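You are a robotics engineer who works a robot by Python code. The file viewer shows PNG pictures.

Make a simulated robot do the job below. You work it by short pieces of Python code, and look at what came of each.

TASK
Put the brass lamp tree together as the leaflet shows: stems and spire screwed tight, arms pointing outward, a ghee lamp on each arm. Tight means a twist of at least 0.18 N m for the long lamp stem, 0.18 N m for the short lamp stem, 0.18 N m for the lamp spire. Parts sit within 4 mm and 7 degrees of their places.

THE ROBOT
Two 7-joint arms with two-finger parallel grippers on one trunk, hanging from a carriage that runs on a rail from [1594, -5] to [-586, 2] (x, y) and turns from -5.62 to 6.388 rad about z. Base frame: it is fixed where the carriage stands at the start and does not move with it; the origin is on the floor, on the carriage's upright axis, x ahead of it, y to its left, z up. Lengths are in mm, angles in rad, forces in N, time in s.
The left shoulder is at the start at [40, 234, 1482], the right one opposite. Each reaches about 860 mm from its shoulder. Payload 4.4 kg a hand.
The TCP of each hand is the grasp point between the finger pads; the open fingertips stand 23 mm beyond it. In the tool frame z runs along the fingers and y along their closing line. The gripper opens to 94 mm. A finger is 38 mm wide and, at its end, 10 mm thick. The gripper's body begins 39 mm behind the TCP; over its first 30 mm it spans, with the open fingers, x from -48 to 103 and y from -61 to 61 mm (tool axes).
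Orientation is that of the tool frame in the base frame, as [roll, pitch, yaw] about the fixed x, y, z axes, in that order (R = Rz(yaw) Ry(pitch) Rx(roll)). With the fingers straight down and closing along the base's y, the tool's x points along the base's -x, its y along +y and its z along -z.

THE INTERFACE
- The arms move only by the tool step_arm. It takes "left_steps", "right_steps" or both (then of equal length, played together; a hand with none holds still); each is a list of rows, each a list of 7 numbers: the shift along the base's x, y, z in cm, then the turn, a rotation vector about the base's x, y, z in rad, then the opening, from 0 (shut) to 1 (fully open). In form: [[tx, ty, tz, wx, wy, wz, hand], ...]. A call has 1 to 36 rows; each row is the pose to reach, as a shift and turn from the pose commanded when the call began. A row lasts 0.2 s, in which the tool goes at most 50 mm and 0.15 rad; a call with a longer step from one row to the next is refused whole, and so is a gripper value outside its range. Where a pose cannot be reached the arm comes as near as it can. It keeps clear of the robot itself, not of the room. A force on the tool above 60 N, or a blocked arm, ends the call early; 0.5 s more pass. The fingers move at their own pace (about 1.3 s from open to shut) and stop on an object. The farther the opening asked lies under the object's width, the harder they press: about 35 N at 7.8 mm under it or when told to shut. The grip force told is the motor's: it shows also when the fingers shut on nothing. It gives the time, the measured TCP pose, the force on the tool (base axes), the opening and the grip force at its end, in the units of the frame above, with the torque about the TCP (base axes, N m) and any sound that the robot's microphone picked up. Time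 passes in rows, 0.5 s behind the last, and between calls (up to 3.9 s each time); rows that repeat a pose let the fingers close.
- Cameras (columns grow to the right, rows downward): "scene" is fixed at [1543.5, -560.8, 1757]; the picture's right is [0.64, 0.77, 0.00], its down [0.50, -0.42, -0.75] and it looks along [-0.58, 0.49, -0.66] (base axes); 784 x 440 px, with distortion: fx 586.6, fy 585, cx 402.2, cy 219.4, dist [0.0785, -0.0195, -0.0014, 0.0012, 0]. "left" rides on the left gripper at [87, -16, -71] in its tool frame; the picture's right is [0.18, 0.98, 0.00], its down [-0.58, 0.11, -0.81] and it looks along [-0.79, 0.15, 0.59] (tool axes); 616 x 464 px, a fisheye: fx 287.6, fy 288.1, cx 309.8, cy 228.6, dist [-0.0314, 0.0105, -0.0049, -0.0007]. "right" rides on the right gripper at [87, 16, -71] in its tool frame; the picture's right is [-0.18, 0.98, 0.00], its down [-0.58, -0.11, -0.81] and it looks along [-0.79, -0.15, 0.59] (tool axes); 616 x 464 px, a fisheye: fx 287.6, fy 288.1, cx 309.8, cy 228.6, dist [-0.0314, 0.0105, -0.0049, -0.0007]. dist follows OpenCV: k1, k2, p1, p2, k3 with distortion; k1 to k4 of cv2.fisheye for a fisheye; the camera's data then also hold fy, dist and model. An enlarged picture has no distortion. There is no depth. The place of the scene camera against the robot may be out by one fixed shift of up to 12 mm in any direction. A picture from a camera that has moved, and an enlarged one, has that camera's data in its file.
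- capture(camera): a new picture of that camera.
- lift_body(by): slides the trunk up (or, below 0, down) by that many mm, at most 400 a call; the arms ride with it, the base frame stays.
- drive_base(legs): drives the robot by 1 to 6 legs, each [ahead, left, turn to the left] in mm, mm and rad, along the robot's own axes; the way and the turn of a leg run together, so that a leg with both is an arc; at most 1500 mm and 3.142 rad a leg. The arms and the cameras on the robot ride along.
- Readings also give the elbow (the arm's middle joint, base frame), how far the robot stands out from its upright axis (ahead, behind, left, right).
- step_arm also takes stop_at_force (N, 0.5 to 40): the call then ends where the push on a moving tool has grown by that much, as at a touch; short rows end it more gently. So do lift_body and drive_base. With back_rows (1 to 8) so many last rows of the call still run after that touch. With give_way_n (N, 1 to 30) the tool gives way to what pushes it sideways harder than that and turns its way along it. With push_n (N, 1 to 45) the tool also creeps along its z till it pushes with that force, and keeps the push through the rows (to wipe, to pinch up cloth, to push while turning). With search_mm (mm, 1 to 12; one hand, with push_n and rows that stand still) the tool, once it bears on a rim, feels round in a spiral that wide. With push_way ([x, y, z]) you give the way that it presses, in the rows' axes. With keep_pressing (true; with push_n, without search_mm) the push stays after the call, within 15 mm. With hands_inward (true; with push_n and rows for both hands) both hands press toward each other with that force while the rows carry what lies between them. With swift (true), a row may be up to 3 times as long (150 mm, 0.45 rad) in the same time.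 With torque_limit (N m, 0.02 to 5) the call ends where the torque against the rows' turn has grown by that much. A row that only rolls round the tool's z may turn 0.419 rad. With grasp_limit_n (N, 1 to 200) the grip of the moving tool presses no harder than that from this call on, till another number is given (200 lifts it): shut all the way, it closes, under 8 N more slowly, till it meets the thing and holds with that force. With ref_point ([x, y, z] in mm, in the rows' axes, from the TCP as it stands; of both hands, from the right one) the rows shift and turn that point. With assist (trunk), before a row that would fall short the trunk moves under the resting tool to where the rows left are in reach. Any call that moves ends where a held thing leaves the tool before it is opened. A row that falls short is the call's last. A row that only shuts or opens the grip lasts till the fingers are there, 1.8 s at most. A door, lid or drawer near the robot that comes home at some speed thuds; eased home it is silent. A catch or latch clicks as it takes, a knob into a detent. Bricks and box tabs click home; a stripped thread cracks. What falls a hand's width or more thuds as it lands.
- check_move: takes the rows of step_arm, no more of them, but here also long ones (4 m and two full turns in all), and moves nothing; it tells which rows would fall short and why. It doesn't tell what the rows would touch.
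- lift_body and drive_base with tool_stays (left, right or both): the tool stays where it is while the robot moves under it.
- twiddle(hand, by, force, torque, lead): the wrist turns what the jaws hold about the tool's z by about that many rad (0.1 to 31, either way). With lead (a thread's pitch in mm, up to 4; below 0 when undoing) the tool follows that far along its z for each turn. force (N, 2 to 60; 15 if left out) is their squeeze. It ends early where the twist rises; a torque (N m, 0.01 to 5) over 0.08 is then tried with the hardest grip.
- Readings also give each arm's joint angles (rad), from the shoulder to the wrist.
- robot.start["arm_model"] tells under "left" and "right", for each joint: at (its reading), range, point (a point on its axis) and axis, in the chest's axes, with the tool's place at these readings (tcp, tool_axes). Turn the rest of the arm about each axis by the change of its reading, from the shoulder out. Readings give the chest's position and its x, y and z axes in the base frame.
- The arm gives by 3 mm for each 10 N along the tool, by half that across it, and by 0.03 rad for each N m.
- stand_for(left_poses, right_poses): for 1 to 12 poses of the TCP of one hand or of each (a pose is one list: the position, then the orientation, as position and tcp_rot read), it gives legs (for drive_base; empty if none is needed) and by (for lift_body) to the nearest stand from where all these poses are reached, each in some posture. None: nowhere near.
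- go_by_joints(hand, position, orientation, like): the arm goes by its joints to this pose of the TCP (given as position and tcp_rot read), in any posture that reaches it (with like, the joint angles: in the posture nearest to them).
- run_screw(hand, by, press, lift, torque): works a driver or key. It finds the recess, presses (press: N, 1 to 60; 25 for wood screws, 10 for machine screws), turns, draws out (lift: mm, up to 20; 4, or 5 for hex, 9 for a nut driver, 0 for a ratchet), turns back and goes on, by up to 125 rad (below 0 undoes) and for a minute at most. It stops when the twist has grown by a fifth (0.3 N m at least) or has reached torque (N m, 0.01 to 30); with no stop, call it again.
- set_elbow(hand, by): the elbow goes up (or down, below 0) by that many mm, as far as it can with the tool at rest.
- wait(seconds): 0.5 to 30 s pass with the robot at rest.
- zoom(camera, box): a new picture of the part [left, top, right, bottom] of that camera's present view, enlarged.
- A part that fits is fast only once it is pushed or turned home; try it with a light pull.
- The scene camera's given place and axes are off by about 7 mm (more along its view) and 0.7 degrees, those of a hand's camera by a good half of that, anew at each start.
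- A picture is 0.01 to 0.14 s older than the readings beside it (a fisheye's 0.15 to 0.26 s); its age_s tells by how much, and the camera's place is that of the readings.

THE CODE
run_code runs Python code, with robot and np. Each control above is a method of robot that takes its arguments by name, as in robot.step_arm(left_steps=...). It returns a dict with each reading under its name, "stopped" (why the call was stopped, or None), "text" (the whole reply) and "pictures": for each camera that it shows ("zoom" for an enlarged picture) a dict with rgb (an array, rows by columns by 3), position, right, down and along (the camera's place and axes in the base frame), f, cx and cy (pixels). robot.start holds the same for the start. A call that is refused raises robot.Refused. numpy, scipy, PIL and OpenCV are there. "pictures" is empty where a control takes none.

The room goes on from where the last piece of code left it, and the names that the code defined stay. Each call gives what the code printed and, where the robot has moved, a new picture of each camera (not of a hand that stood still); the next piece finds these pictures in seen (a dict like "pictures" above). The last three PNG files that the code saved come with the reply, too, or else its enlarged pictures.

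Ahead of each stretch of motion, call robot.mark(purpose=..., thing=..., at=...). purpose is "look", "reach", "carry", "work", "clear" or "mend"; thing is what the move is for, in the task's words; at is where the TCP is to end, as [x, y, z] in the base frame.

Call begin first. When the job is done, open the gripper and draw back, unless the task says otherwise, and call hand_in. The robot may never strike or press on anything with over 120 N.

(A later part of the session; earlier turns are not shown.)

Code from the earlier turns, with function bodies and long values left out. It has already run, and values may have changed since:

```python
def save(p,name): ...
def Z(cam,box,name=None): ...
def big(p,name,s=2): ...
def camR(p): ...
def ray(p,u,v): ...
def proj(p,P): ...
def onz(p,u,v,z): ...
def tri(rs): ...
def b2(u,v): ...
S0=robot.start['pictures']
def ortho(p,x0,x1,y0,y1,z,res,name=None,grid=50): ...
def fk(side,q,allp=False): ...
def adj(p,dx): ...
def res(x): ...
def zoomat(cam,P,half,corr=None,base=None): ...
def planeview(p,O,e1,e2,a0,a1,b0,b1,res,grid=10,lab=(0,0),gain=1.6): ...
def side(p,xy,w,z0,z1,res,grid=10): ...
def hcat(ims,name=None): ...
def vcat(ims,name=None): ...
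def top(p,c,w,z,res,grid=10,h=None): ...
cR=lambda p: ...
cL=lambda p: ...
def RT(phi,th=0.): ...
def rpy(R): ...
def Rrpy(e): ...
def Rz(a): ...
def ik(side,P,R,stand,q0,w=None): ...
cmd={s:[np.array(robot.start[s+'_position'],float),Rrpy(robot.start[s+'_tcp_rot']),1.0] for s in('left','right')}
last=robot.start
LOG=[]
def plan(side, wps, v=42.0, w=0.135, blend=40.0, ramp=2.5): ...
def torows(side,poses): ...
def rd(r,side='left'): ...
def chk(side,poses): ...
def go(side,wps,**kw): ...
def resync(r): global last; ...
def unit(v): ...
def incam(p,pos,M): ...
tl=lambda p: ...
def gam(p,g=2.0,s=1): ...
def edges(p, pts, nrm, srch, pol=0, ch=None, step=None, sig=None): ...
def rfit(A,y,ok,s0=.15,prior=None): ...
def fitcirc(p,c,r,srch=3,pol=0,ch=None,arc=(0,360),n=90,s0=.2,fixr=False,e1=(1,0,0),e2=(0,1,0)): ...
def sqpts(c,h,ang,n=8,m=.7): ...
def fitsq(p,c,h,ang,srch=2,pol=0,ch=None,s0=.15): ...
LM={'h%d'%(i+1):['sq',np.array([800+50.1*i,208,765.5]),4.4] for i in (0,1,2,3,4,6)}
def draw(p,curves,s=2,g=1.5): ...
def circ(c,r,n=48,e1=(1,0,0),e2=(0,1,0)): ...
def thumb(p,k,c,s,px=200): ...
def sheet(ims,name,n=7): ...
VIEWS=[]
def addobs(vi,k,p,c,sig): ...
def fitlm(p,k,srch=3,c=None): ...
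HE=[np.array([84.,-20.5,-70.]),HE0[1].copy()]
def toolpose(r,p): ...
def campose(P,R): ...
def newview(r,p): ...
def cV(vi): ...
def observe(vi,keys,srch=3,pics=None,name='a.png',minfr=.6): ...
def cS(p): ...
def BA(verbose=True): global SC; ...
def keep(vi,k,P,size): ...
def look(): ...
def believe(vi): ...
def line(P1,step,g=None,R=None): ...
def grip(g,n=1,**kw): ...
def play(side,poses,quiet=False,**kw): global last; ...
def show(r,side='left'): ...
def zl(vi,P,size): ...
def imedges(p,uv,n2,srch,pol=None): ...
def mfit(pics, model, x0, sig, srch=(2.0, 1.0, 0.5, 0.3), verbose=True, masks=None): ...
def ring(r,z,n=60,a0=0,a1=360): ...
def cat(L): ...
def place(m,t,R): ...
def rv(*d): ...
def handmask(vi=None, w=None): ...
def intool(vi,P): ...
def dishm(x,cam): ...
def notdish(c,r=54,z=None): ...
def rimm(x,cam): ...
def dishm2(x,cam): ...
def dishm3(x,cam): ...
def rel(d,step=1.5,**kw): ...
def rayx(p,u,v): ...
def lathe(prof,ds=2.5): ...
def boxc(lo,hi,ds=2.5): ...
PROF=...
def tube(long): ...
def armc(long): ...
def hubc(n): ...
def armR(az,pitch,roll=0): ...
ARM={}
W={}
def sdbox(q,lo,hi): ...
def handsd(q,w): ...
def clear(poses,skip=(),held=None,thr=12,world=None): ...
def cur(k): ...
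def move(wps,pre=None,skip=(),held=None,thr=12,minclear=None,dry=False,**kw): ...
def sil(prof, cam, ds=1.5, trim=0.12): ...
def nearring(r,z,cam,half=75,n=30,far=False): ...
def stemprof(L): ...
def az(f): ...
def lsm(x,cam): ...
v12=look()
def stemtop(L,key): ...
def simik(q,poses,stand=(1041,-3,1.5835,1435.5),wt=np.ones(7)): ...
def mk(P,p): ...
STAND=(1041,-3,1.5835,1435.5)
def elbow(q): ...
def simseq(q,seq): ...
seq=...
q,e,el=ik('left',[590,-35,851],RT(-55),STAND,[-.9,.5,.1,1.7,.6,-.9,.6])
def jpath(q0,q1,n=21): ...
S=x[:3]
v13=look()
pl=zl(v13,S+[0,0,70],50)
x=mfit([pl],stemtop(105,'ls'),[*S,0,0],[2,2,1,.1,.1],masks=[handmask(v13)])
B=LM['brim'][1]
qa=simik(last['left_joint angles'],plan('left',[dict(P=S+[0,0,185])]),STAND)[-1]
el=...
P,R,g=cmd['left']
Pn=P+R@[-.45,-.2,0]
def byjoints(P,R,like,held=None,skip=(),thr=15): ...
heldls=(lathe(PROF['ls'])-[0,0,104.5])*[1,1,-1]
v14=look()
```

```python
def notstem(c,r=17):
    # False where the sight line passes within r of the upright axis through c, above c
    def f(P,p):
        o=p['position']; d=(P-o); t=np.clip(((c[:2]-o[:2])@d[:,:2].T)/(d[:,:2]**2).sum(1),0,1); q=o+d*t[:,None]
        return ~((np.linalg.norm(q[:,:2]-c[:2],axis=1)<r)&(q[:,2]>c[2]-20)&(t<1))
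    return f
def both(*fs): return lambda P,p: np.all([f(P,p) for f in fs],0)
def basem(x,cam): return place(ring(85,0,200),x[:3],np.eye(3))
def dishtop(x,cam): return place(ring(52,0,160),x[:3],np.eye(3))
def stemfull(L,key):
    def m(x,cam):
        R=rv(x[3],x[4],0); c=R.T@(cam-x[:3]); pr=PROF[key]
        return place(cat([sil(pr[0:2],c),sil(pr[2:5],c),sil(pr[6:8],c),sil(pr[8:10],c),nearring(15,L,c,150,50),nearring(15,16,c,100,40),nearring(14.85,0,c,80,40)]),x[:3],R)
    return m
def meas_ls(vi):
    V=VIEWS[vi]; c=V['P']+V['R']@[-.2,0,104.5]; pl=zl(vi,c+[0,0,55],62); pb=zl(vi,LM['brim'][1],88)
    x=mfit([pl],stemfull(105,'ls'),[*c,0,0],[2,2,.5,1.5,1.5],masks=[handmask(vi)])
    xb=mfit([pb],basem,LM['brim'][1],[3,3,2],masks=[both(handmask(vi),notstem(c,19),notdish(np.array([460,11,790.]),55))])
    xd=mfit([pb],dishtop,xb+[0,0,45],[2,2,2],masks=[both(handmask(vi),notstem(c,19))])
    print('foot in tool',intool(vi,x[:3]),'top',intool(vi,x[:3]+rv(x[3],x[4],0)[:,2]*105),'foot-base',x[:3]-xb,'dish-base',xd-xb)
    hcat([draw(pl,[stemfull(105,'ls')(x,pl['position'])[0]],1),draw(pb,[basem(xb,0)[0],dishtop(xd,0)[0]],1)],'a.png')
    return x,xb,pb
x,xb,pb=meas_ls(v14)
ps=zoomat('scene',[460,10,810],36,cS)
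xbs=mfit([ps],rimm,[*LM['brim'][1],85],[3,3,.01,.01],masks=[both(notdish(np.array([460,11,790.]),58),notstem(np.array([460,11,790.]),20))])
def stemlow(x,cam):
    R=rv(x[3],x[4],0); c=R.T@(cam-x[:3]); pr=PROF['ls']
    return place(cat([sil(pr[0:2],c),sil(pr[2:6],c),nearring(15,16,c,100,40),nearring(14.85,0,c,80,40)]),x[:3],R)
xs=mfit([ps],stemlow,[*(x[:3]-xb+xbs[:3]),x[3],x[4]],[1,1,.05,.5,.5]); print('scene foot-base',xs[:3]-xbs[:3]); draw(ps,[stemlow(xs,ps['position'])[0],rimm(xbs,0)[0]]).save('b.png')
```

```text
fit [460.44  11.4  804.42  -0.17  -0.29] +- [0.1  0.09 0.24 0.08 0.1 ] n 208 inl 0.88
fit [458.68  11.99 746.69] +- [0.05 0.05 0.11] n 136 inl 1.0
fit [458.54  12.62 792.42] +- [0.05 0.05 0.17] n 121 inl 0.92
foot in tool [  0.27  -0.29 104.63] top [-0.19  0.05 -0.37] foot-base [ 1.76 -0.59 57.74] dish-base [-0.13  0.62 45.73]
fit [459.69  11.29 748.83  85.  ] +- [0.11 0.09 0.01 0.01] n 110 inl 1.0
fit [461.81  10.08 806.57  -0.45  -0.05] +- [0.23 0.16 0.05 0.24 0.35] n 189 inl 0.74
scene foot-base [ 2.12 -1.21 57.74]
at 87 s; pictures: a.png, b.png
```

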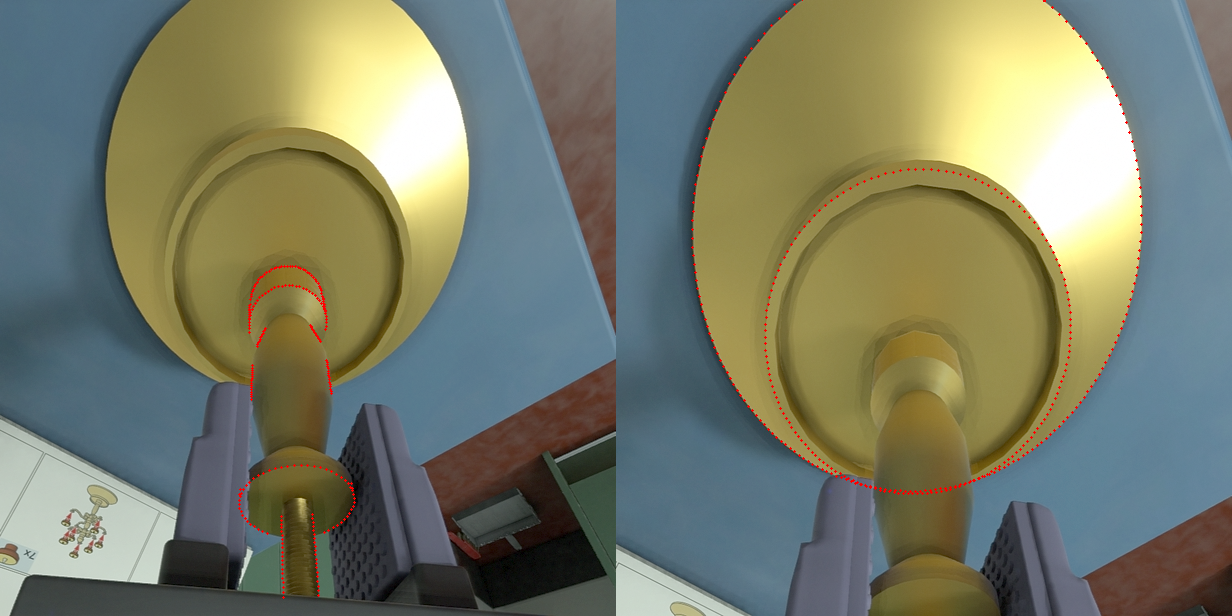

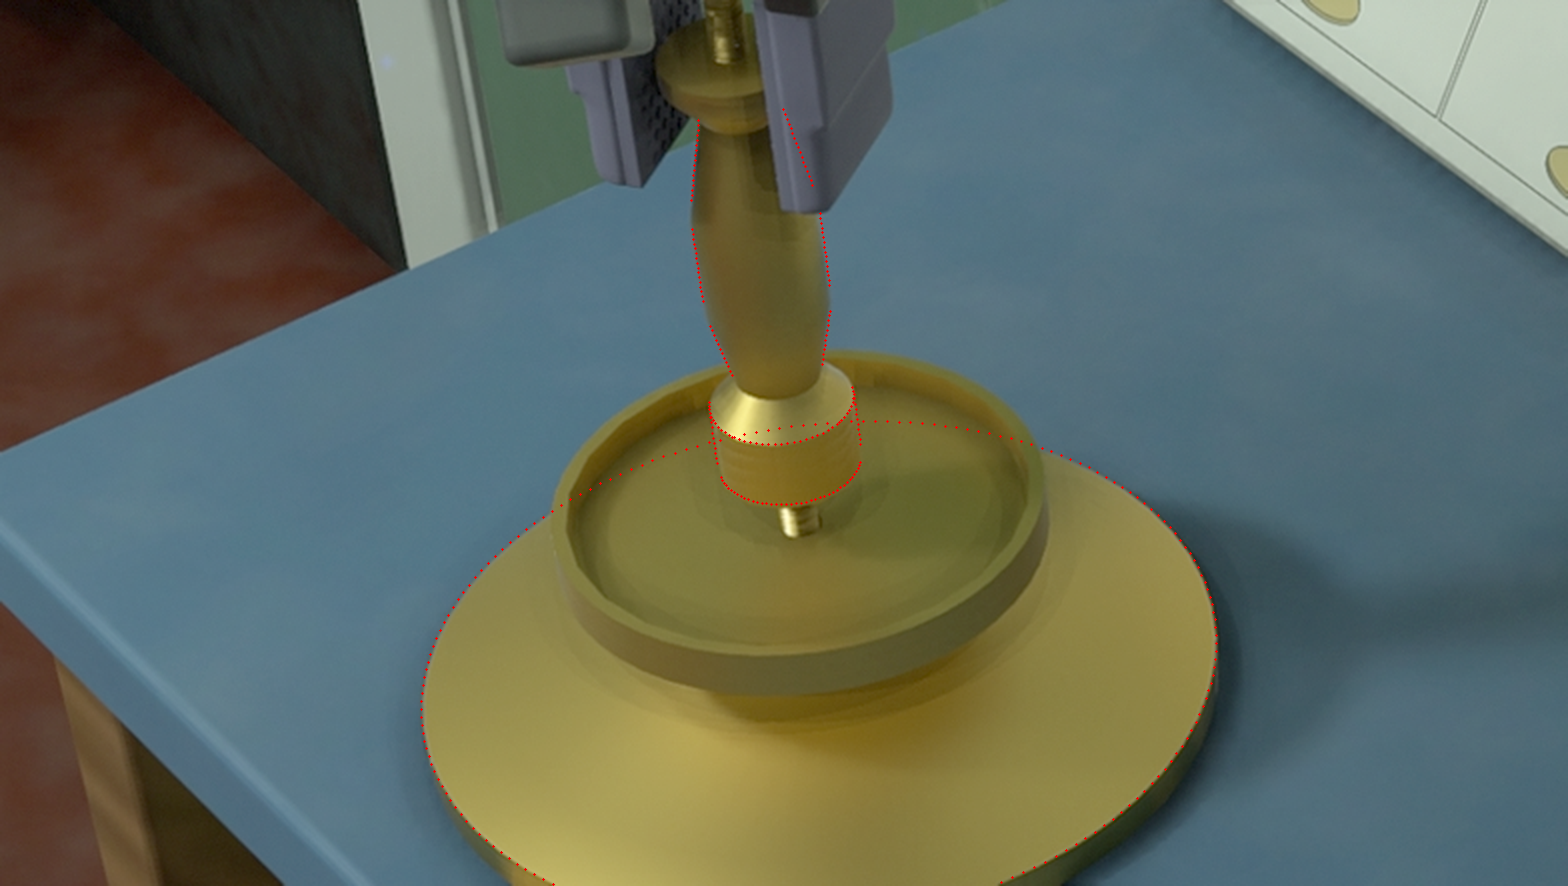

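```python
zref=VIEWS[v14]['P'][2]
P,R,g=cmd['left']; ps=line(P+[-1.6,.5,-5],1.8); c0=list(cmd['left']); cmd['left']=list(ps[-1]); ps+=line(ps[-1][0]+[0,0,-16],.8); cmd['left']=c0
Pend=ps[-1][0]
r=play('left',ps,stop_at_force=6); cmd['left'][0][:2]=Pend[:2]; print('went',rd(r)[0][2]-zref)
v15=look(); x,xb,pb=meas_ls(v15)
```

```text
t 90.8 STOP: stopped in row 17 (left hand): the force on the tool changed by as much as was asked; the commanded pose now lies on the row's line, as far along as the tool got | [458.8  12.4 894.9] meas-cmd [-0.02  0.98  0.03] mrad [-2. -1.  2.] F [0.2, -0.9, -3.0] T [0.02, 0.04, 0.0] w 28.6 gf 34.8 
    q [-0.897, 0.415, 0.653, 1.684, 0.826, -1.161, 0.016] el [641.1, -211.1, 1209.8]
went -14.156627301604317
fit [458.77  12.28 790.84   0.02  -0.18] +- [0.1  0.09 0.26 0.08 0.1 ] n 207 inl 0.86
fit [459.24  11.87 747.28] +- [0.05 0.04 0.11] n 136 inl 1.0
fit [459.1   12.47 793.1 ] +- [0.05 0.05 0.16] n 119 inl 0.92
foot in tool [ -0.18  -0.2  104.85] top [-0.25  0.26 -0.15] foot-base [-0.47  0.41 43.56] dish-base [-0.13  0.6  45.82]
at 91 s; pictures: scene, left, a.png
```

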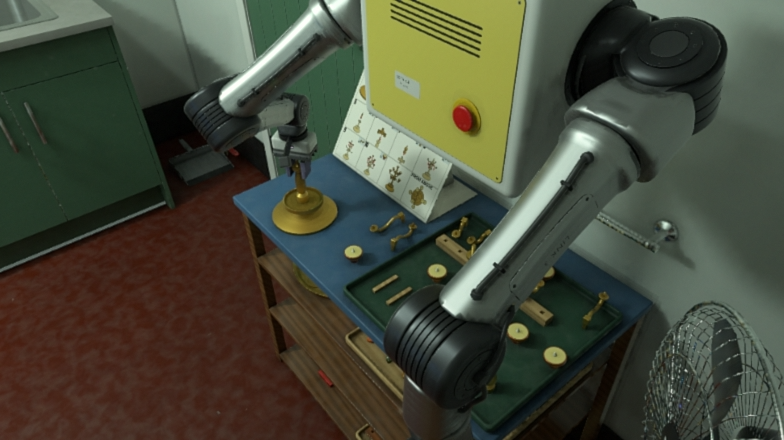

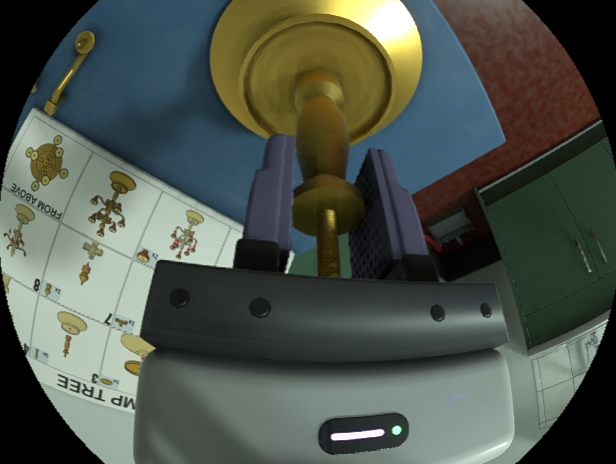

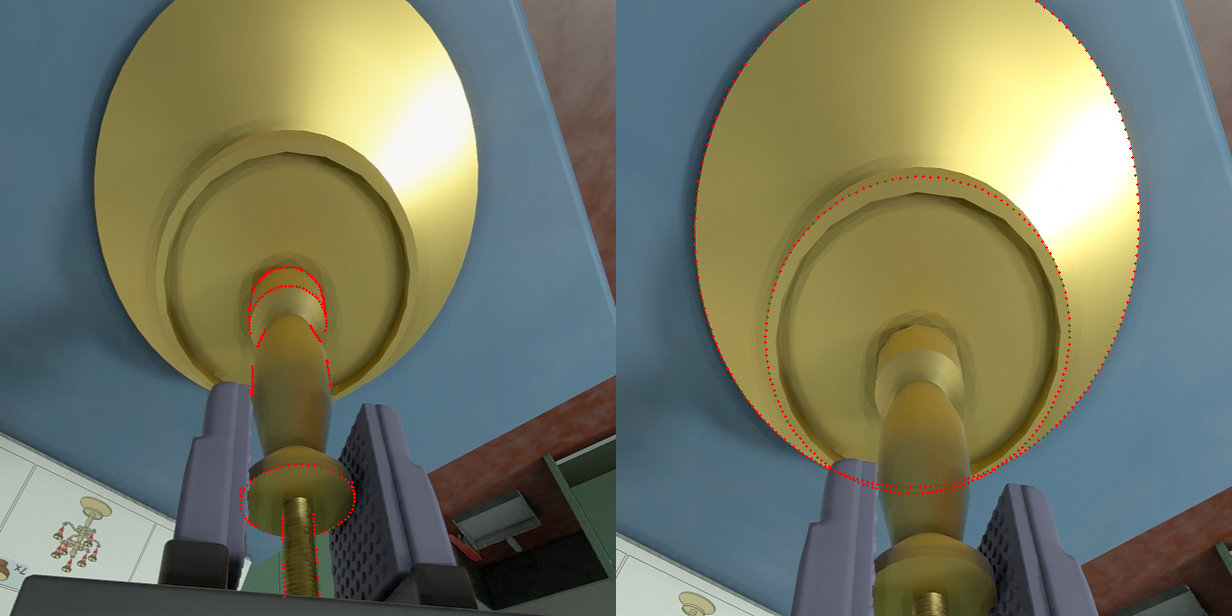

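```python
robot.mark(purpose='work',thing='long lamp stem',at=[459,12,890])
r=robot.twiddle(hand='left',by=12,force=18,torque=0.27,lead=1.25); last=r; LOG.append(r); print(r['text'])
P,R=rd(r); cmd['left']=[P,R,r['left_gripper_width']/94]
```

```text
t: 153.5
left_position: [459.5, 10.2, 892.5]
left_tcp_rot: [-3.141, 0.005, 2.008]
left_force: [-0.2, 0.0, -0.4]
left_mean force: [-0.3, -0.06, 0.09]
left_torque: [0.01, -0.01, 0.0]
left_gripper_width: 44.8
left_gripper_force: 0.0
left_joint angles: [-1.159, 0.833, 0.305, 1.676, 1.014, -0.726, -2.908]
left_elbow: [526.7, -184.5, 1306.7]
right_position: [1156.2, -219.6, 811.6]
right_tcp_rot: [3.139, 0.874, -0.127]
right_force: [0.0, -0.6, -0.2]
right_mean force: [-0.22, -0.17, -0.16]
right_torque: [0.0, -0.02, -0.04]
right_gripper_width: 93.9
right_gripper_force: 0.0
right_joint angles: [-1.103, -0.017, 0.026, 1.339, -1.656, 0.885, 0.309]
right_elbow: [1271.1, -276.7, 1237.3]
trunk travel left (down, up): [-572.0, 198.0]
robot x, y, heading: [1043.0, -6.7, 1.581]
stands out: [274.0, 346.0, 658.0, 293.0]
chest position: [1041.6, -2.9, 1435.4]
chest axes: [[-0.0127, 0.9999, 0.0], [-0.9999, -0.0127, 0.0], [0.0, 0.0, 1.0]]
fingers rolled: 9.913
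strokes: 10
at 154 s; pictures: scene, left
```

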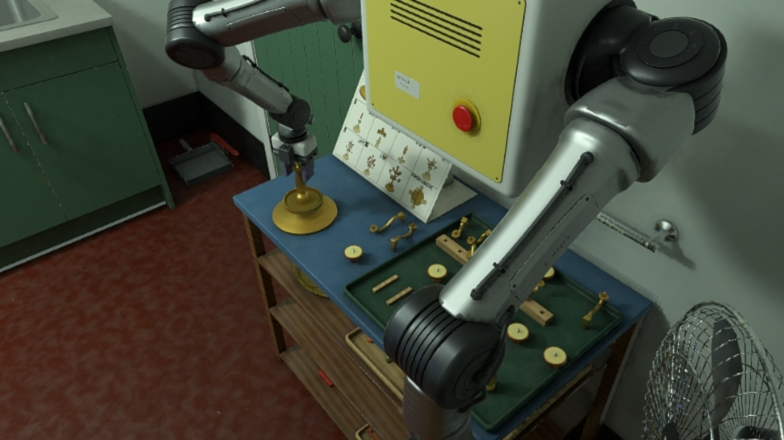

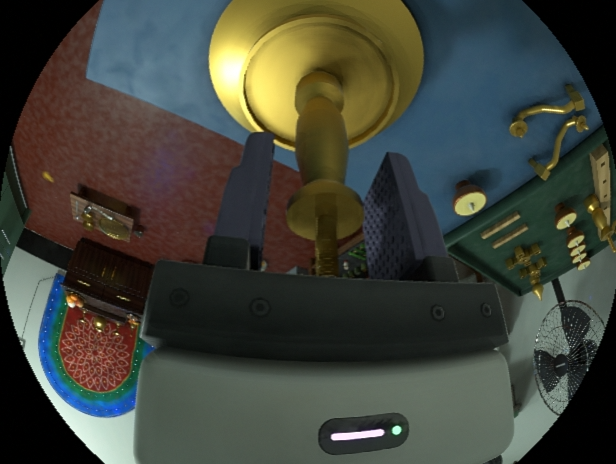

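```python
print(r['stopped'])
v16=look(); x,xb,pb=meas_ls(v16); print(VIEWS[v16]['P'])
for k in('L1','L2'): keep(v16,k,np.array(ARM[k][:3])+armR(*ARM[k][3:])@[40,0,10],55)
pr=robot.capture(camera='right')['pictures']['right']; u,v=proj(pr,[460,11,800]); pz=Z('right',[int(u-40),int(v-40),int(u+40),int(v+40)]); gam(pz,1.4,2).rotate(180).save('b.png')
ps=zoomat('scene',[460,10,810],36,cS); gam(ps,1.4,2).save('c.png')
```

```text
None
fit [459.99   8.93 789.39   0.15   0.05] +- [0.08 0.09 0.2  0.08 0.07] n 241 inl 0.88
fit [459.52   9.49 747.75] +- [0.05 0.05 0.13] n 128 inl 0.98
fit [459.67   9.78 793.59] +- [0.05 0.05 0.15] n 118 inl 0.95
foot in tool [ -0.62  -0.09 103.7 ] top [-1.55 -0.05 -1.3 ] foot-base [ 0.47 -0.56 41.64] dish-base [ 0.16  0.29 45.84]
[459.46  10.07 893.08]
at 154 s; pictures: a.png, b.png, c.png
```

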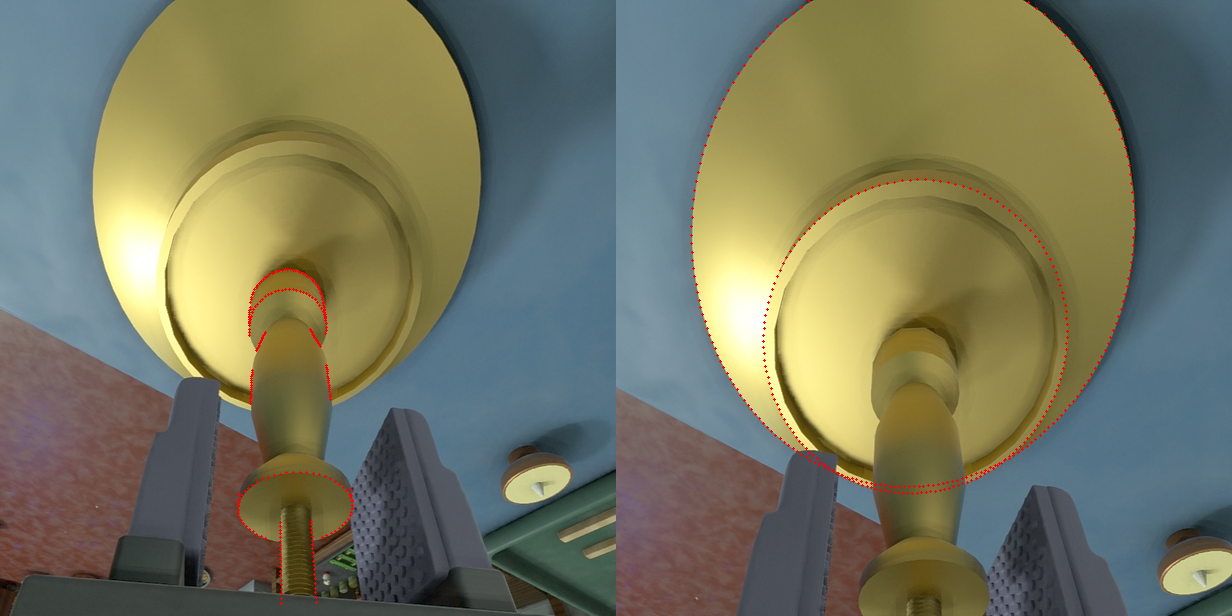

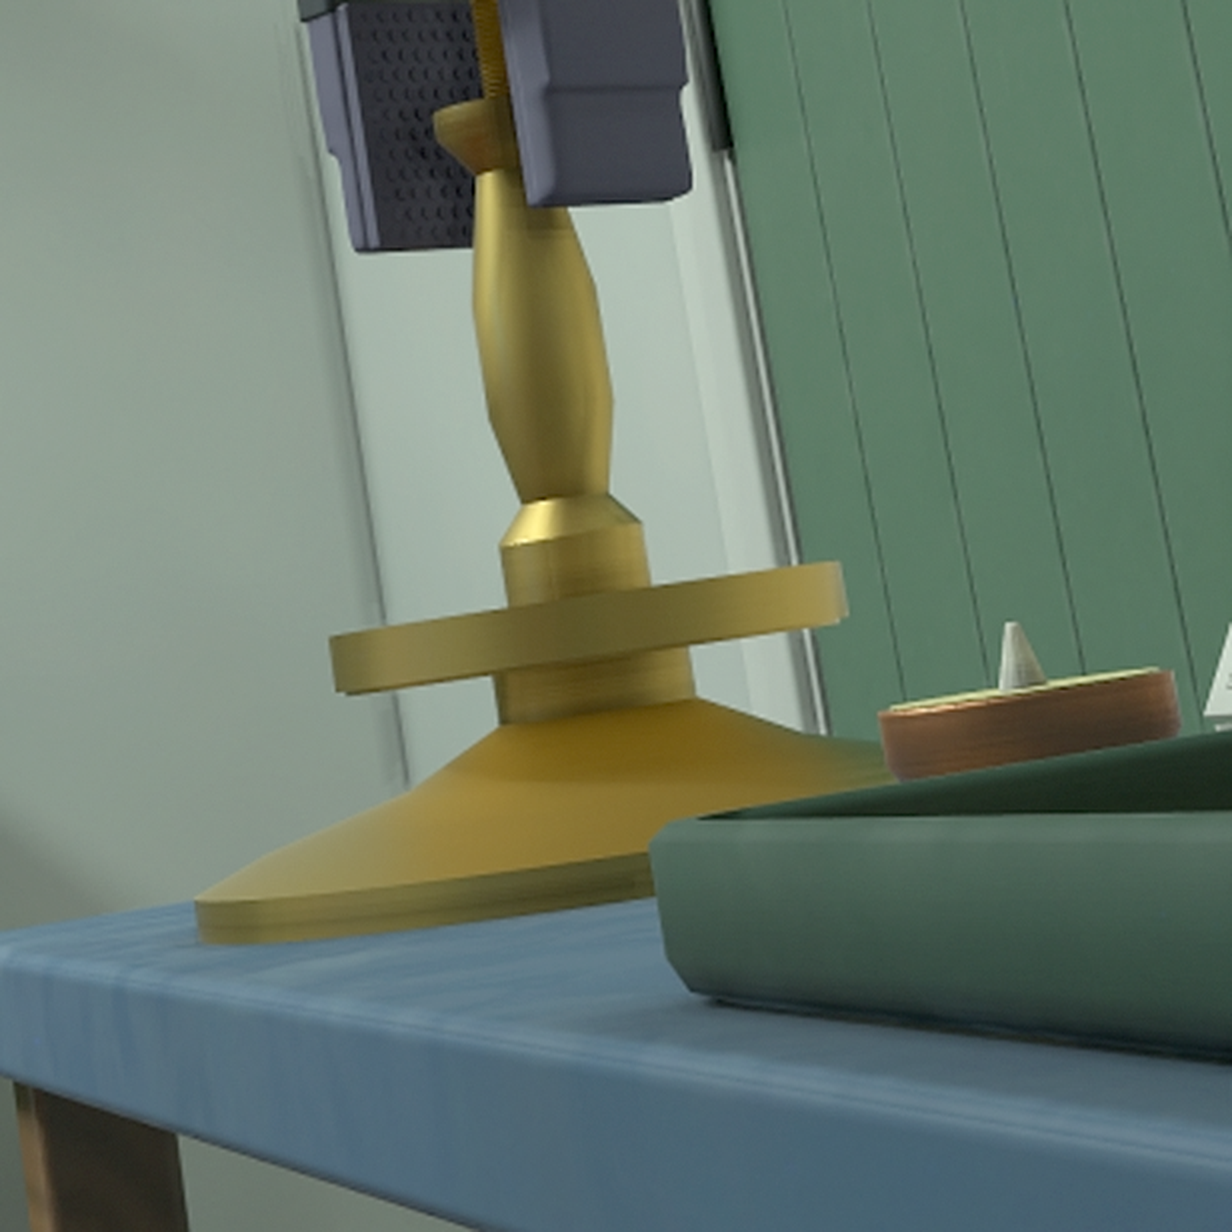

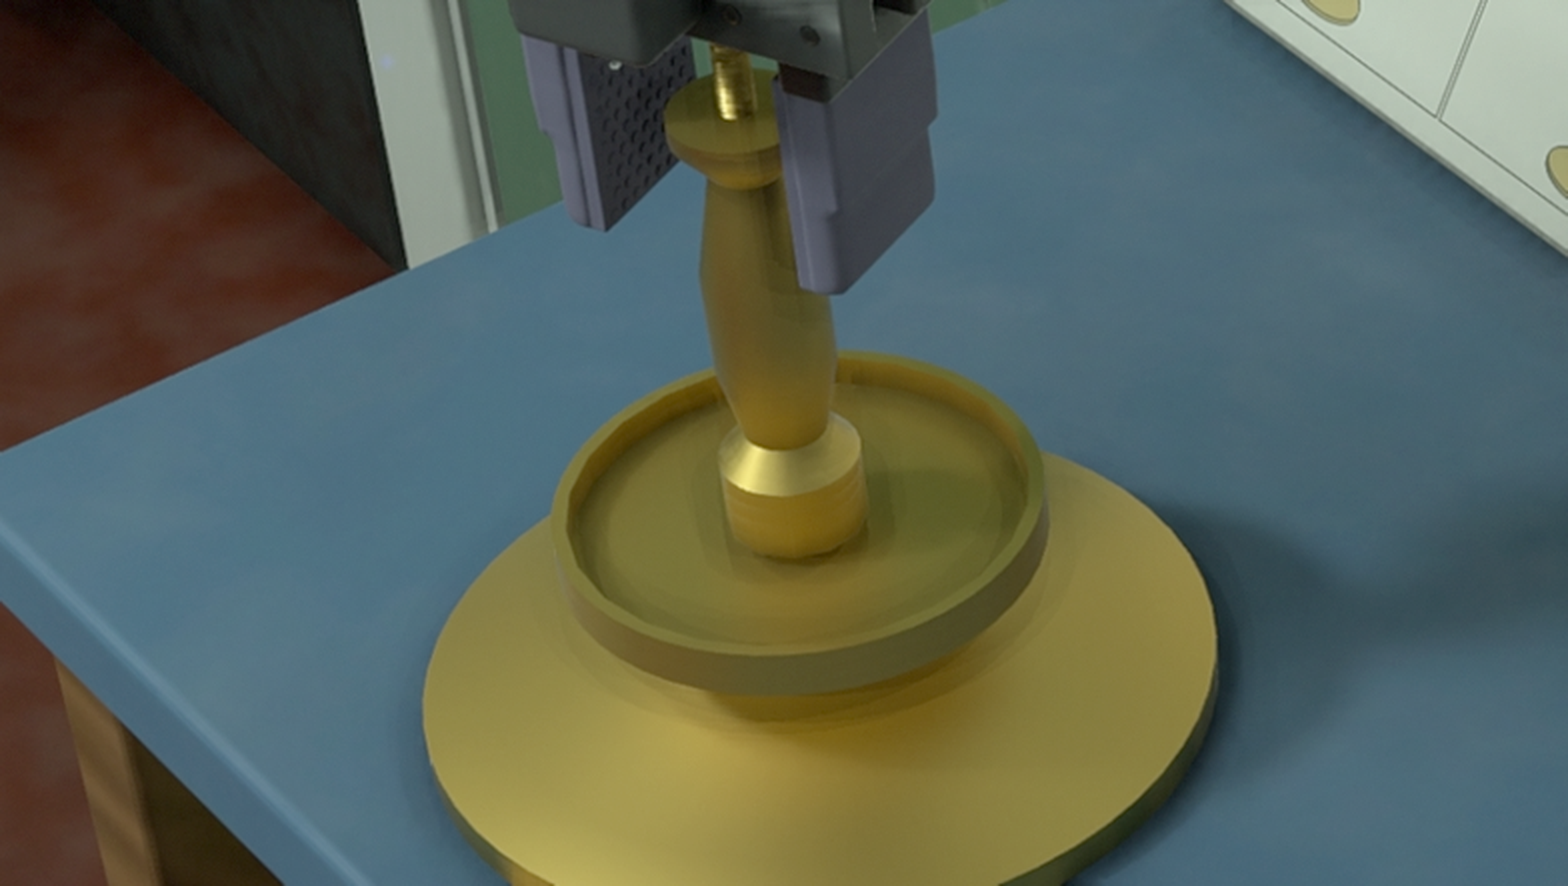

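```python
def rolls(ang,step=.4,dz=0.,g=None,ramp=True):
    # ang>0: clockwise from above (tightening)
    P,R,g0=cmd['left']; n=int(np.ceil(abs(ang)/step))+(1 if ramp and abs(ang)>2*step else 0); w=np.ones(n)
    if ramp and n>3: w[0]=w[-1]=.5
    s=np.cumsum(w)/w.sum()
    return [(P+[0,0,dz*t],R@Rz(ang*t),g0 if g is None else g) for t in s]
def rollrows(ang,step=.4,dz=0.,g=None,ramp=True):
    P,R,g0=cmd['left']; ps=rolls(ang,step,dz,g,ramp); n=len(ps); w=np.ones(n)
    if ramp and n>3: w[0]=w[-1]=.5
    s=np.cumsum(w)/w.sum(); a=R[:,2]
    return [[0.,0.,float(dz*t/10),*map(float,a*ang*t),float(g0 if g is None else g)] for t in s],ps
print([k for k in LOG[-2] if 'allow' in k], LOG[-2].get("left joints allow a turn about the tool's z of"))
c0=list(cmd['left'])
for a in(-5.4,-5.8,-6.2):
    rows,ps=rollrows(a); print(a,robot.check_move(left_steps=rows)['text'],simik(last['left_joint angles'],ps,STAND)[-1])
```

```text
["left joints allow a turn about the tool's z of"] [3.316, -5.061]
-5.4 every row is in reach [-0.09 -0.03  1.52  1.68  0.09 -1.65  1.17]
-5.8 every row is in reach [ 0.01 -0.03  1.63  1.68 -0.01 -1.65  1.45]
-6.2 every row is in reach [ 0.11 -0.02  1.74  1.68 -0.11 -1.64  1.73]
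at 154 s; pictures: scene
```

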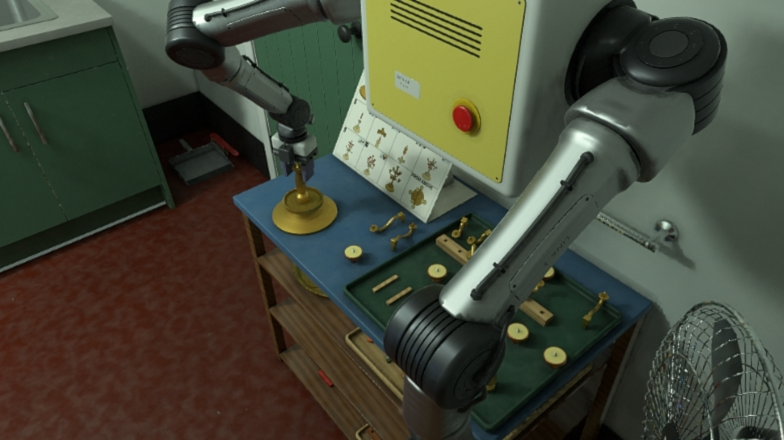

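```python
def roll(ang,step=.4,dz=0.,g=None,ramp=True,pre=None,quiet=False,**kw):
    global last
    rows,ps=rollrows(ang,step,dz,g if pre is None else pre,ramp)
    if pre is not None: rows=[[0,0,0,0,0,0,float(pre)]]+rows
    P0_,R0_,_=cmd['left']
    r=robot.step_arm(left_steps=rows,**kw); last=r; LOG.append(r); done=ang
    if r['stopped']:
        P,R=rd(r); import re; m=re.search(r'row (\d+)',r['stopped']); guess=ang*(int(m.group(1))-1)/len(rows) if m else ang/2
        M=R0_.T@R; a=np.arctan2(M[1,0],M[0,0]); done=a+2*np.pi*round((guess-a)/(2*np.pi))
        cmd['left']=[P0_+[0,0,dz*done/ang],R0_@Rz(done),ps[-1][2]]
    else: cmd['left']=list(ps[-1])
    if not quiet: show(r); print('    turned',round(done,2))
    return r
believe(v16)
r=roll(-5.3,.4,g=.44)
v17=look(); x,xb,pb=meas_ls(v17); print(VIEWS[v17]['P'],x[:3],xb)
```

```text
t 157.0   | [460.4  12.2 892.7] meas-cmd [ 0.94  2.13 -0.38] mrad [-1.  5. 11.] F [0.0, 0.9, -0.6] T [-0.01, 0.01, -0.02] w 41.6 gf 0.0 
    q [-0.12, -0.028, 1.492, 1.681, 0.11, -1.642, 1.108] el [787.5, -6.7, 1062.8]
    turned -5.3
fit [458.29   9.82 789.45  -0.09   0.17] +- [0.06 0.11 0.22 0.1  0.05] n 239 inl 0.89
fit [458.17  10.43 747.64] +- [0.04 0.05 0.13] n 128 inl 1.0
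fit [458.43  10.94 793.79] +- [0.04 0.05 0.15] n 115 inl 1.0
foot in tool [ -1.88  -0.96 103.88] top [-2.37 -0.56 -1.11] foot-base [ 0.13 -0.61 41.82] dish-base [ 0.26  0.51 46.15]
[460.3   11.73 893.32] [458.29   9.82 789.45] [458.17  10.43 747.64]
at 157 s; pictures: scene, left, a.png
```

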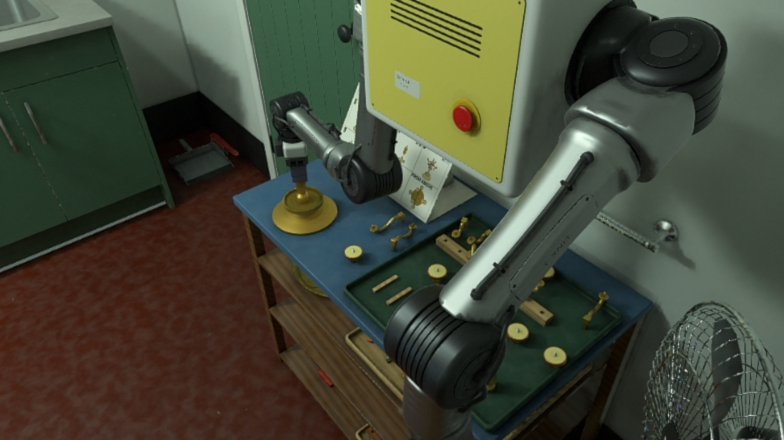

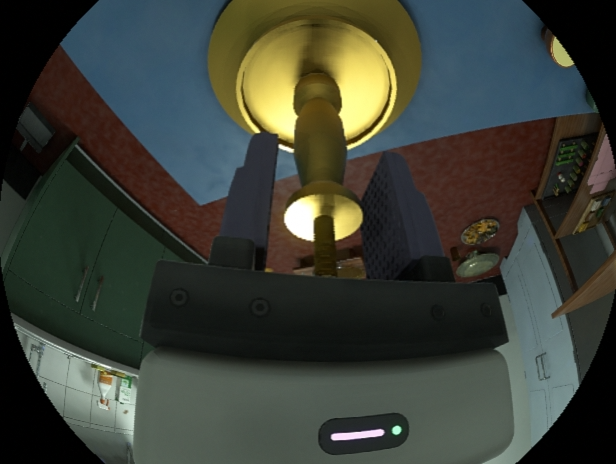

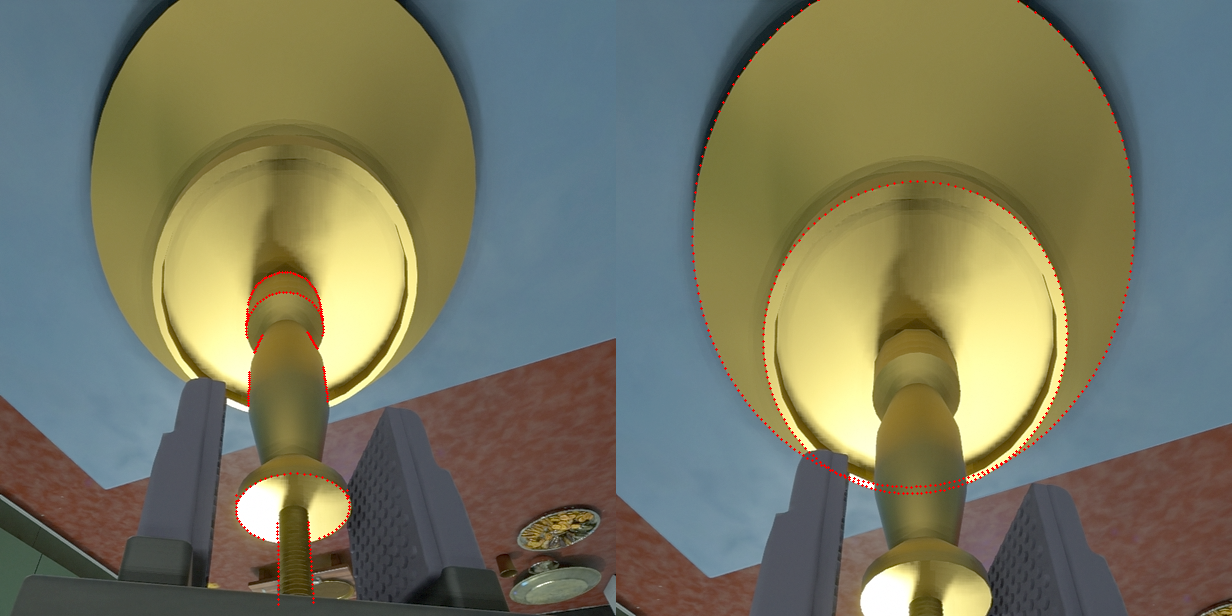

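```python
ps=zoomat('scene',[460,10,870],36,cS); V=VIEWS[v17]; w=last['left_gripper_width']/2
xh,yh=V['R'][:,0],V['R'][:,1]; print(xh,yh)
a=planeview(ps,V['P']+yh*(w+12),xh,[0,0,1],-35,35,-50,50,.1,5); b=planeview(ps,V['P'],xh,[0,0,1],-35,35,-110,-10,.1,5)
hcat([a,b],'a.png')
O=V['P']+yh*(w+10)+[0,0,-14]
for sgn in(1,-1):
    pts=np.array([O+xh*sgn*19+[0,0,z] for z in np.linspace(-4,4,9)]); t,g,ok=edges(ps,pts,np.tile(xh,(9,1)),3); print('finger',sgn*19+t)
for sgn in(1,-1):
    pts=np.array([V['P']+xh*sgn*13+[0,0,z] for z in np.linspace(-62,-48,9)]); t,g,ok=edges(ps,pts,np.tile(xh,(9,1)),4); print('belly',sgn*13+t)
```

```text
[ 0.51  0.86 -0.01] [ 0.86 -0.51  0.  ]
finger [19.72 19.78 19.84 19.79 19.81 19.83 19.82 19.8  19.86]
finger [-18.45 -18.33 -18.13 -17.85 -18.16 -18.17 -18.31 -18.42 -18.38]
belly [11.88 11.96 11.98 12.   11.98 11.98 11.95 11.94 11.93]
belly [-13.32 -13.33 -13.39 -13.41 -13.43 -13.47 -13.47 -13.46 -13.5 ]
at 157 s; pictures: a.png
```

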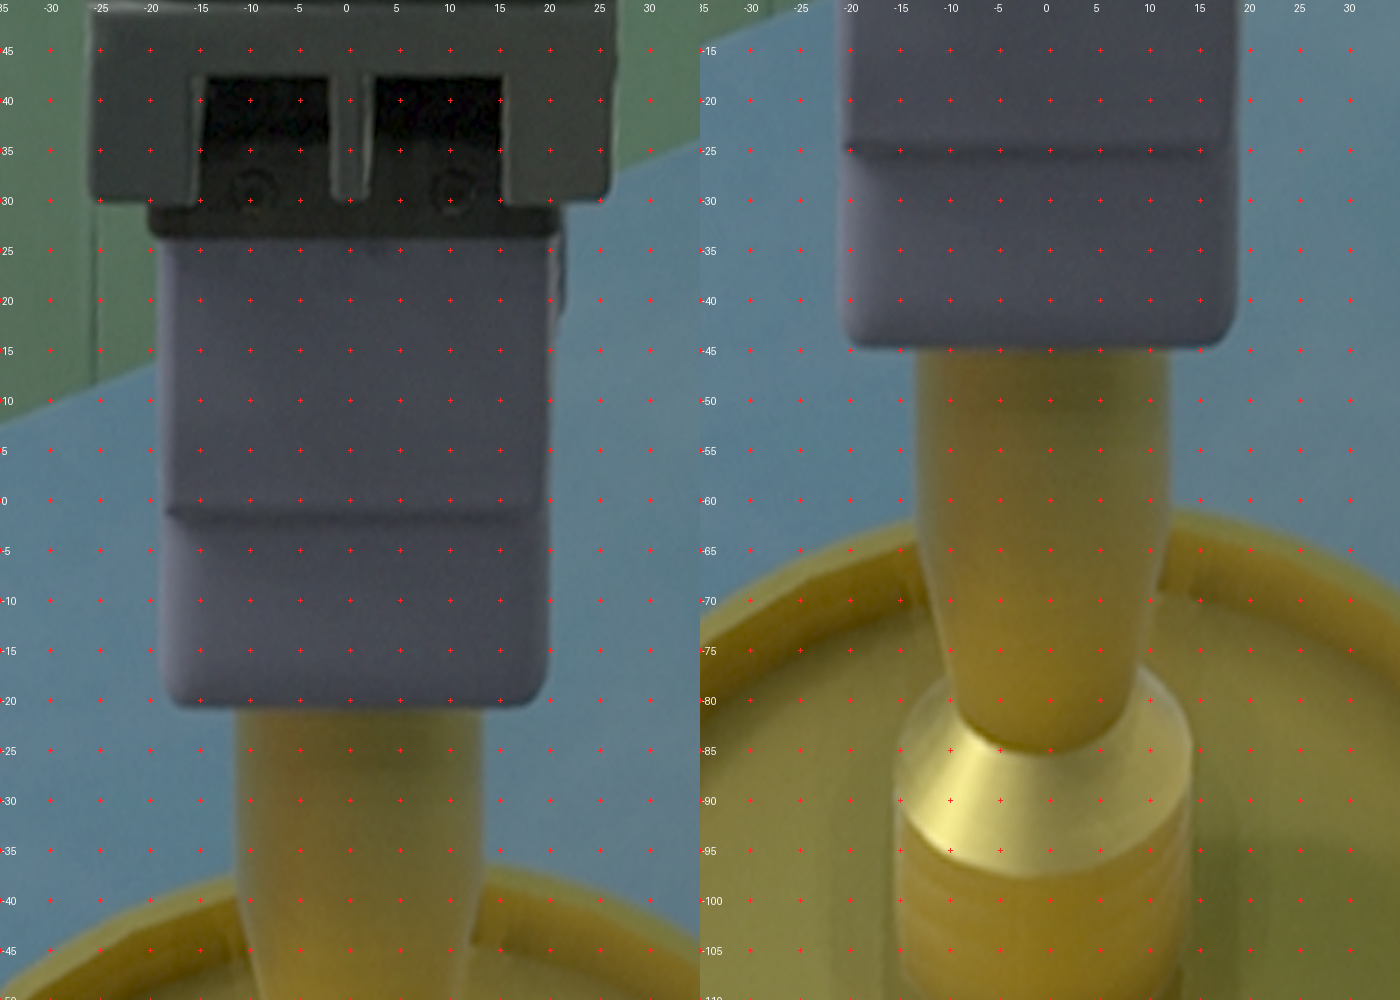

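```python
HE[0]=np.array([83.05,-21.5,-69.05]); HEprior=[HE[0].copy(),np.array([.03,.03,.05])]
for k in('ls','ss'): PROF[k]=[(r_*.993,z_) for r_,z_ in PROF[k]]
def stemfull(L,key):
    def m(x,cam):
        R=rv(x[3],x[4],0); c=R.T@(cam-x[:3]); pr=PROF[key]
        return place(cat([sil(pr[0:2],c),sil(pr[2:5],c),sil(pr[6:8],c),nearring(14.9,L,c,150,50),nearring(14.9,16,c,100,40),nearring(14.7,0,c,80,40)]),x[:3],R)
    return m
def basem(x,cam): return place(ring(84.7,0,200),x[:3],np.eye(3))
def dishtop(x,cam): return place(ring(51.9,0,160),x[:3],np.eye(3))
P,R,g=cmd['left']; Pn=P+[-.85,-.8,-.5]
r=play('left',[(Pn,R,g),(Pn,R,0.)],grasp_limit_n=15)
try: r=roll(5.3,.3,dz=-1.05,torque_limit=.15)
except robot.Refused as e: print('refused',e)
```

```text
t 158.4   | [459.7   9.2 893.3] meas-cmd [ 1.09 -0.07  0.72] mrad [-0.  0.  5.] F [-0.2, 0.5, -0.1] T [0.02, -0.01, 0.01] w 29.5 gf 14.4 
    q [-0.122, -0.024, 1.494, 1.676, 0.115, -1.642, 1.103] el [783.7, -8.0, 1062.3]
t 162.6   | [460.1  10.3 890.2] meas-cmd [ 1.49  1.03 -1.33] mrad [-5. -8.  2.] F [0.5, 1.6, 0.4] T [0.03, -0.12, 0.0] w 29.6 gf 13.4 
    q [-1.129, 0.778, 0.347, 1.672, 1.009, -0.789, -2.965] el [539.7, -192.4, 1295.2]
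    turned 5.3
at 163 s; pictures: scene, left
```

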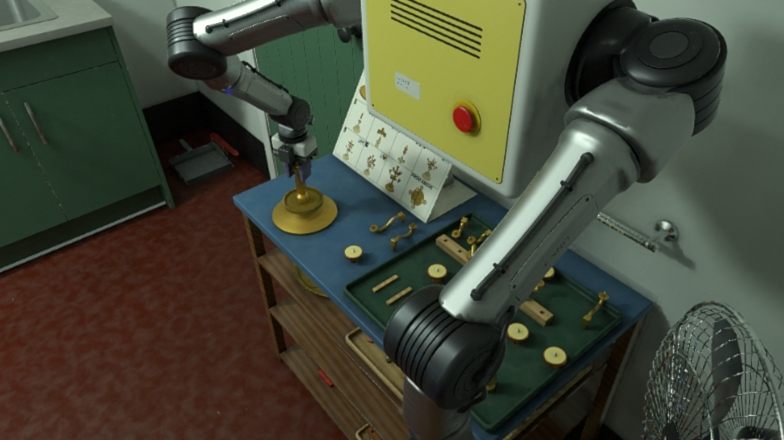

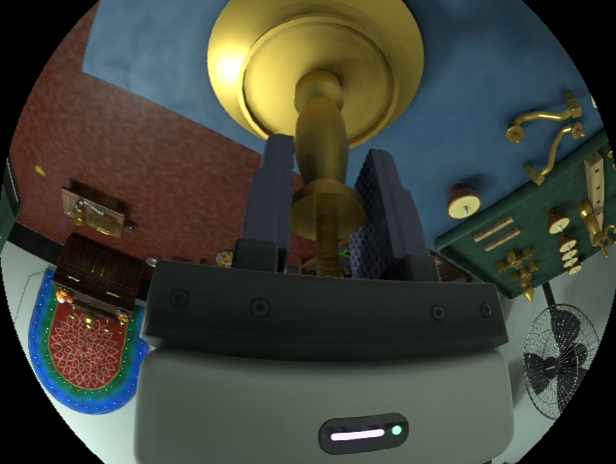

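```python
def phi_of(R): return np.degrees(np.arctan2(R[1,0],R[0,0]))
def rollrows(ang,step=.4,dz=0.,g=None,ramp=True):
    P,R,g0=cmd['left']; n=int(np.ceil(abs(ang)/step))+(1 if ramp and abs(ang)>2*step else 0); w=np.ones(n)
    if ramp and n>3: w[0]=w[-1]=.5
    s=np.cumsum(w)/w.sum(); gg=float(g0 if g is None else g)
    return [[0.,0.,float(dz*t/10),0.,0.,float(-ang*t),gg] for t in s],[(P+[0,0,dz*t],Rz(-ang*t)@R,gg) for t in s]
print('tool axis',rd(last)[1][:,2]*1000,'cmd',cmd['left'][1][:,2]*1000)
v18=look(); x,xb,pb=meas_ls(v18)
r=roll(-5.3,.4,pre=.42); print('tool axis',rd(last)[1][:,2]*1000)
v19=look(); x,xb,pb=meas_ls(v19)
```

```text
tool axis [  11.01  -10.29 -999.89] cmd [   3.31   -5.22 -999.98]
fit [460.85   8.19 786.6    0.01   0.39] +- [0.12 0.14 0.43 0.12 0.16] n 180 inl 0.82
fit [458.74  10.22 749.41] +- [0.08 0.09 0.17] n 130 inl 0.54
fit [460.31   9.41 793.3 ] +- [0.05 0.05 0.15] n 116 inl 0.96
foot in tool [  0.4   -0.54 104.37] top [-1.5   0.57 -0.6 ] foot-base [ 2.1  -2.03 37.2 ] dish-base [ 1.57 -0.81 43.9 ]
t 166.7   | [459.6  10.1 889.8] meas-cmd [ 0.99  0.83 -1.73] mrad [-2. -2.  8.] F [0.0, 0.2, 0.9] T [-0.02, -0.02, -0.01] w 39.6 gf 0.0 
    q [-0.105, -0.028, 1.513, 1.674, 0.096, -1.641, 1.086] el [786.0, -3.5, 1061.9]
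    turned -5.3
tool axis [  -0.5    -7.85 -999.97]
fit [459.2    7.98 786.9    0.08  -0.21] +- [0.07 0.15 0.39 0.14 0.09] n 212 inl 0.75
fit [459.92  10.41 748.94] +- [0.08 0.09 0.2 ] n 129 inl 0.57
fit [459.4    9.24 793.58] +- [0.04 0.05 0.15] n 115 inl 0.97
foot in tool [ -0.33   0.29 104.06] top [-1.52  0.43 -0.93] foot-base [-0.72 -2.43 37.96] dish-base [-0.52 -1.16 44.64]
at 167 s; pictures: scene, left, a.png
```

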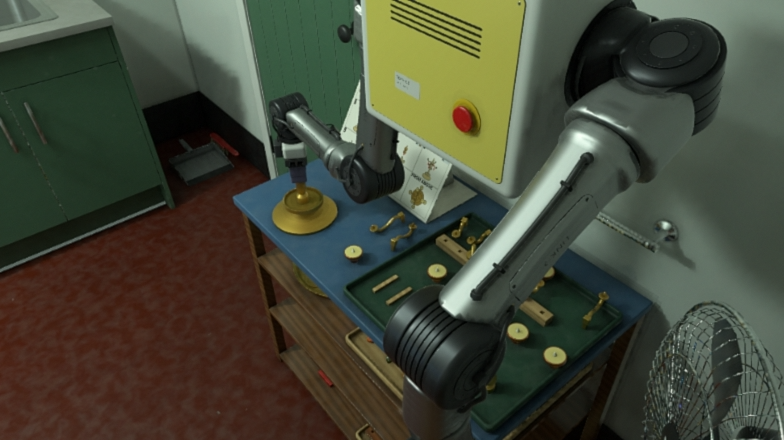

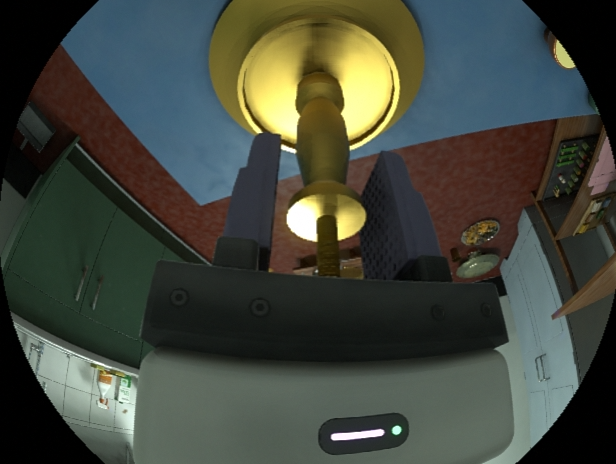

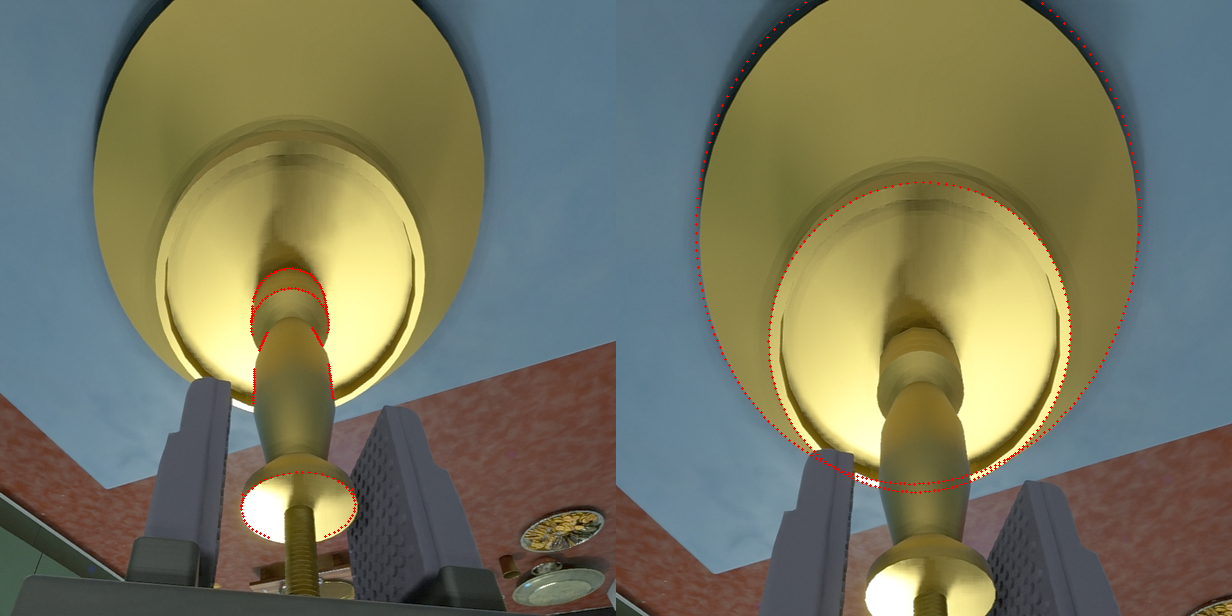

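```python
def scene_base(ps):
    return mfit([ps],basem,[*BASE[:2],748.6],[2,2,.01],masks=[both(notdish(np.array([460,11,790.]),58),notstem(np.array([460,11,790.]),20))],srch=(3,1.5,.7,.4))
BASE=np.array([459.7,11.2,748.6])
def foot_h(ps,b,z0,key='ls'):
    def m(x,cam):
        c=cam-x[:3]; return place(cat([sil(PROF[key][0:2],c),sil(PROF[key][2:5],c),nearring(14.9,16,c,85,40),nearring(14.7,0,c,70,30)]),x[:3],np.eye(3))
    x=mfit([ps],m,[b[0],b[1],z0],[.05,.05,2]); return x,m
psN=zoomat('scene',[460,10,810],36,cS)
b=scene_base(psN); xs,m=foot_h(psN,b,788); xd=mfit([psN],dishtop,[b[0],b[1],793.6],[.2,.2,1],masks=[notstem(np.array([460,11,790.]),20)])
draw(psN,[m(xs,psN['position'])[0],basem(b,0)[0],dishtop(xd,0)[0]]).save('a.png')
ps=cS(Z('scene',[int(x) for x in (lambda u,v:(u-64,v-36,u+64,v+36))(*proj(cS(S0['scene']),[460,10,810]))]))
```

```text
fit [459.7   11.25 748.6 ] +- [0.11 0.09 0.01] n 110 inl 1.0
fit [459.7   11.25 790.2 ] +- [0.05 0.04 0.1 ] n 143 inl 0.85
fit [459.77  11.52 794.54] +- [0.17 0.11 0.17] n 139 inl 0.96
at 167 s; pictures: a.png
```

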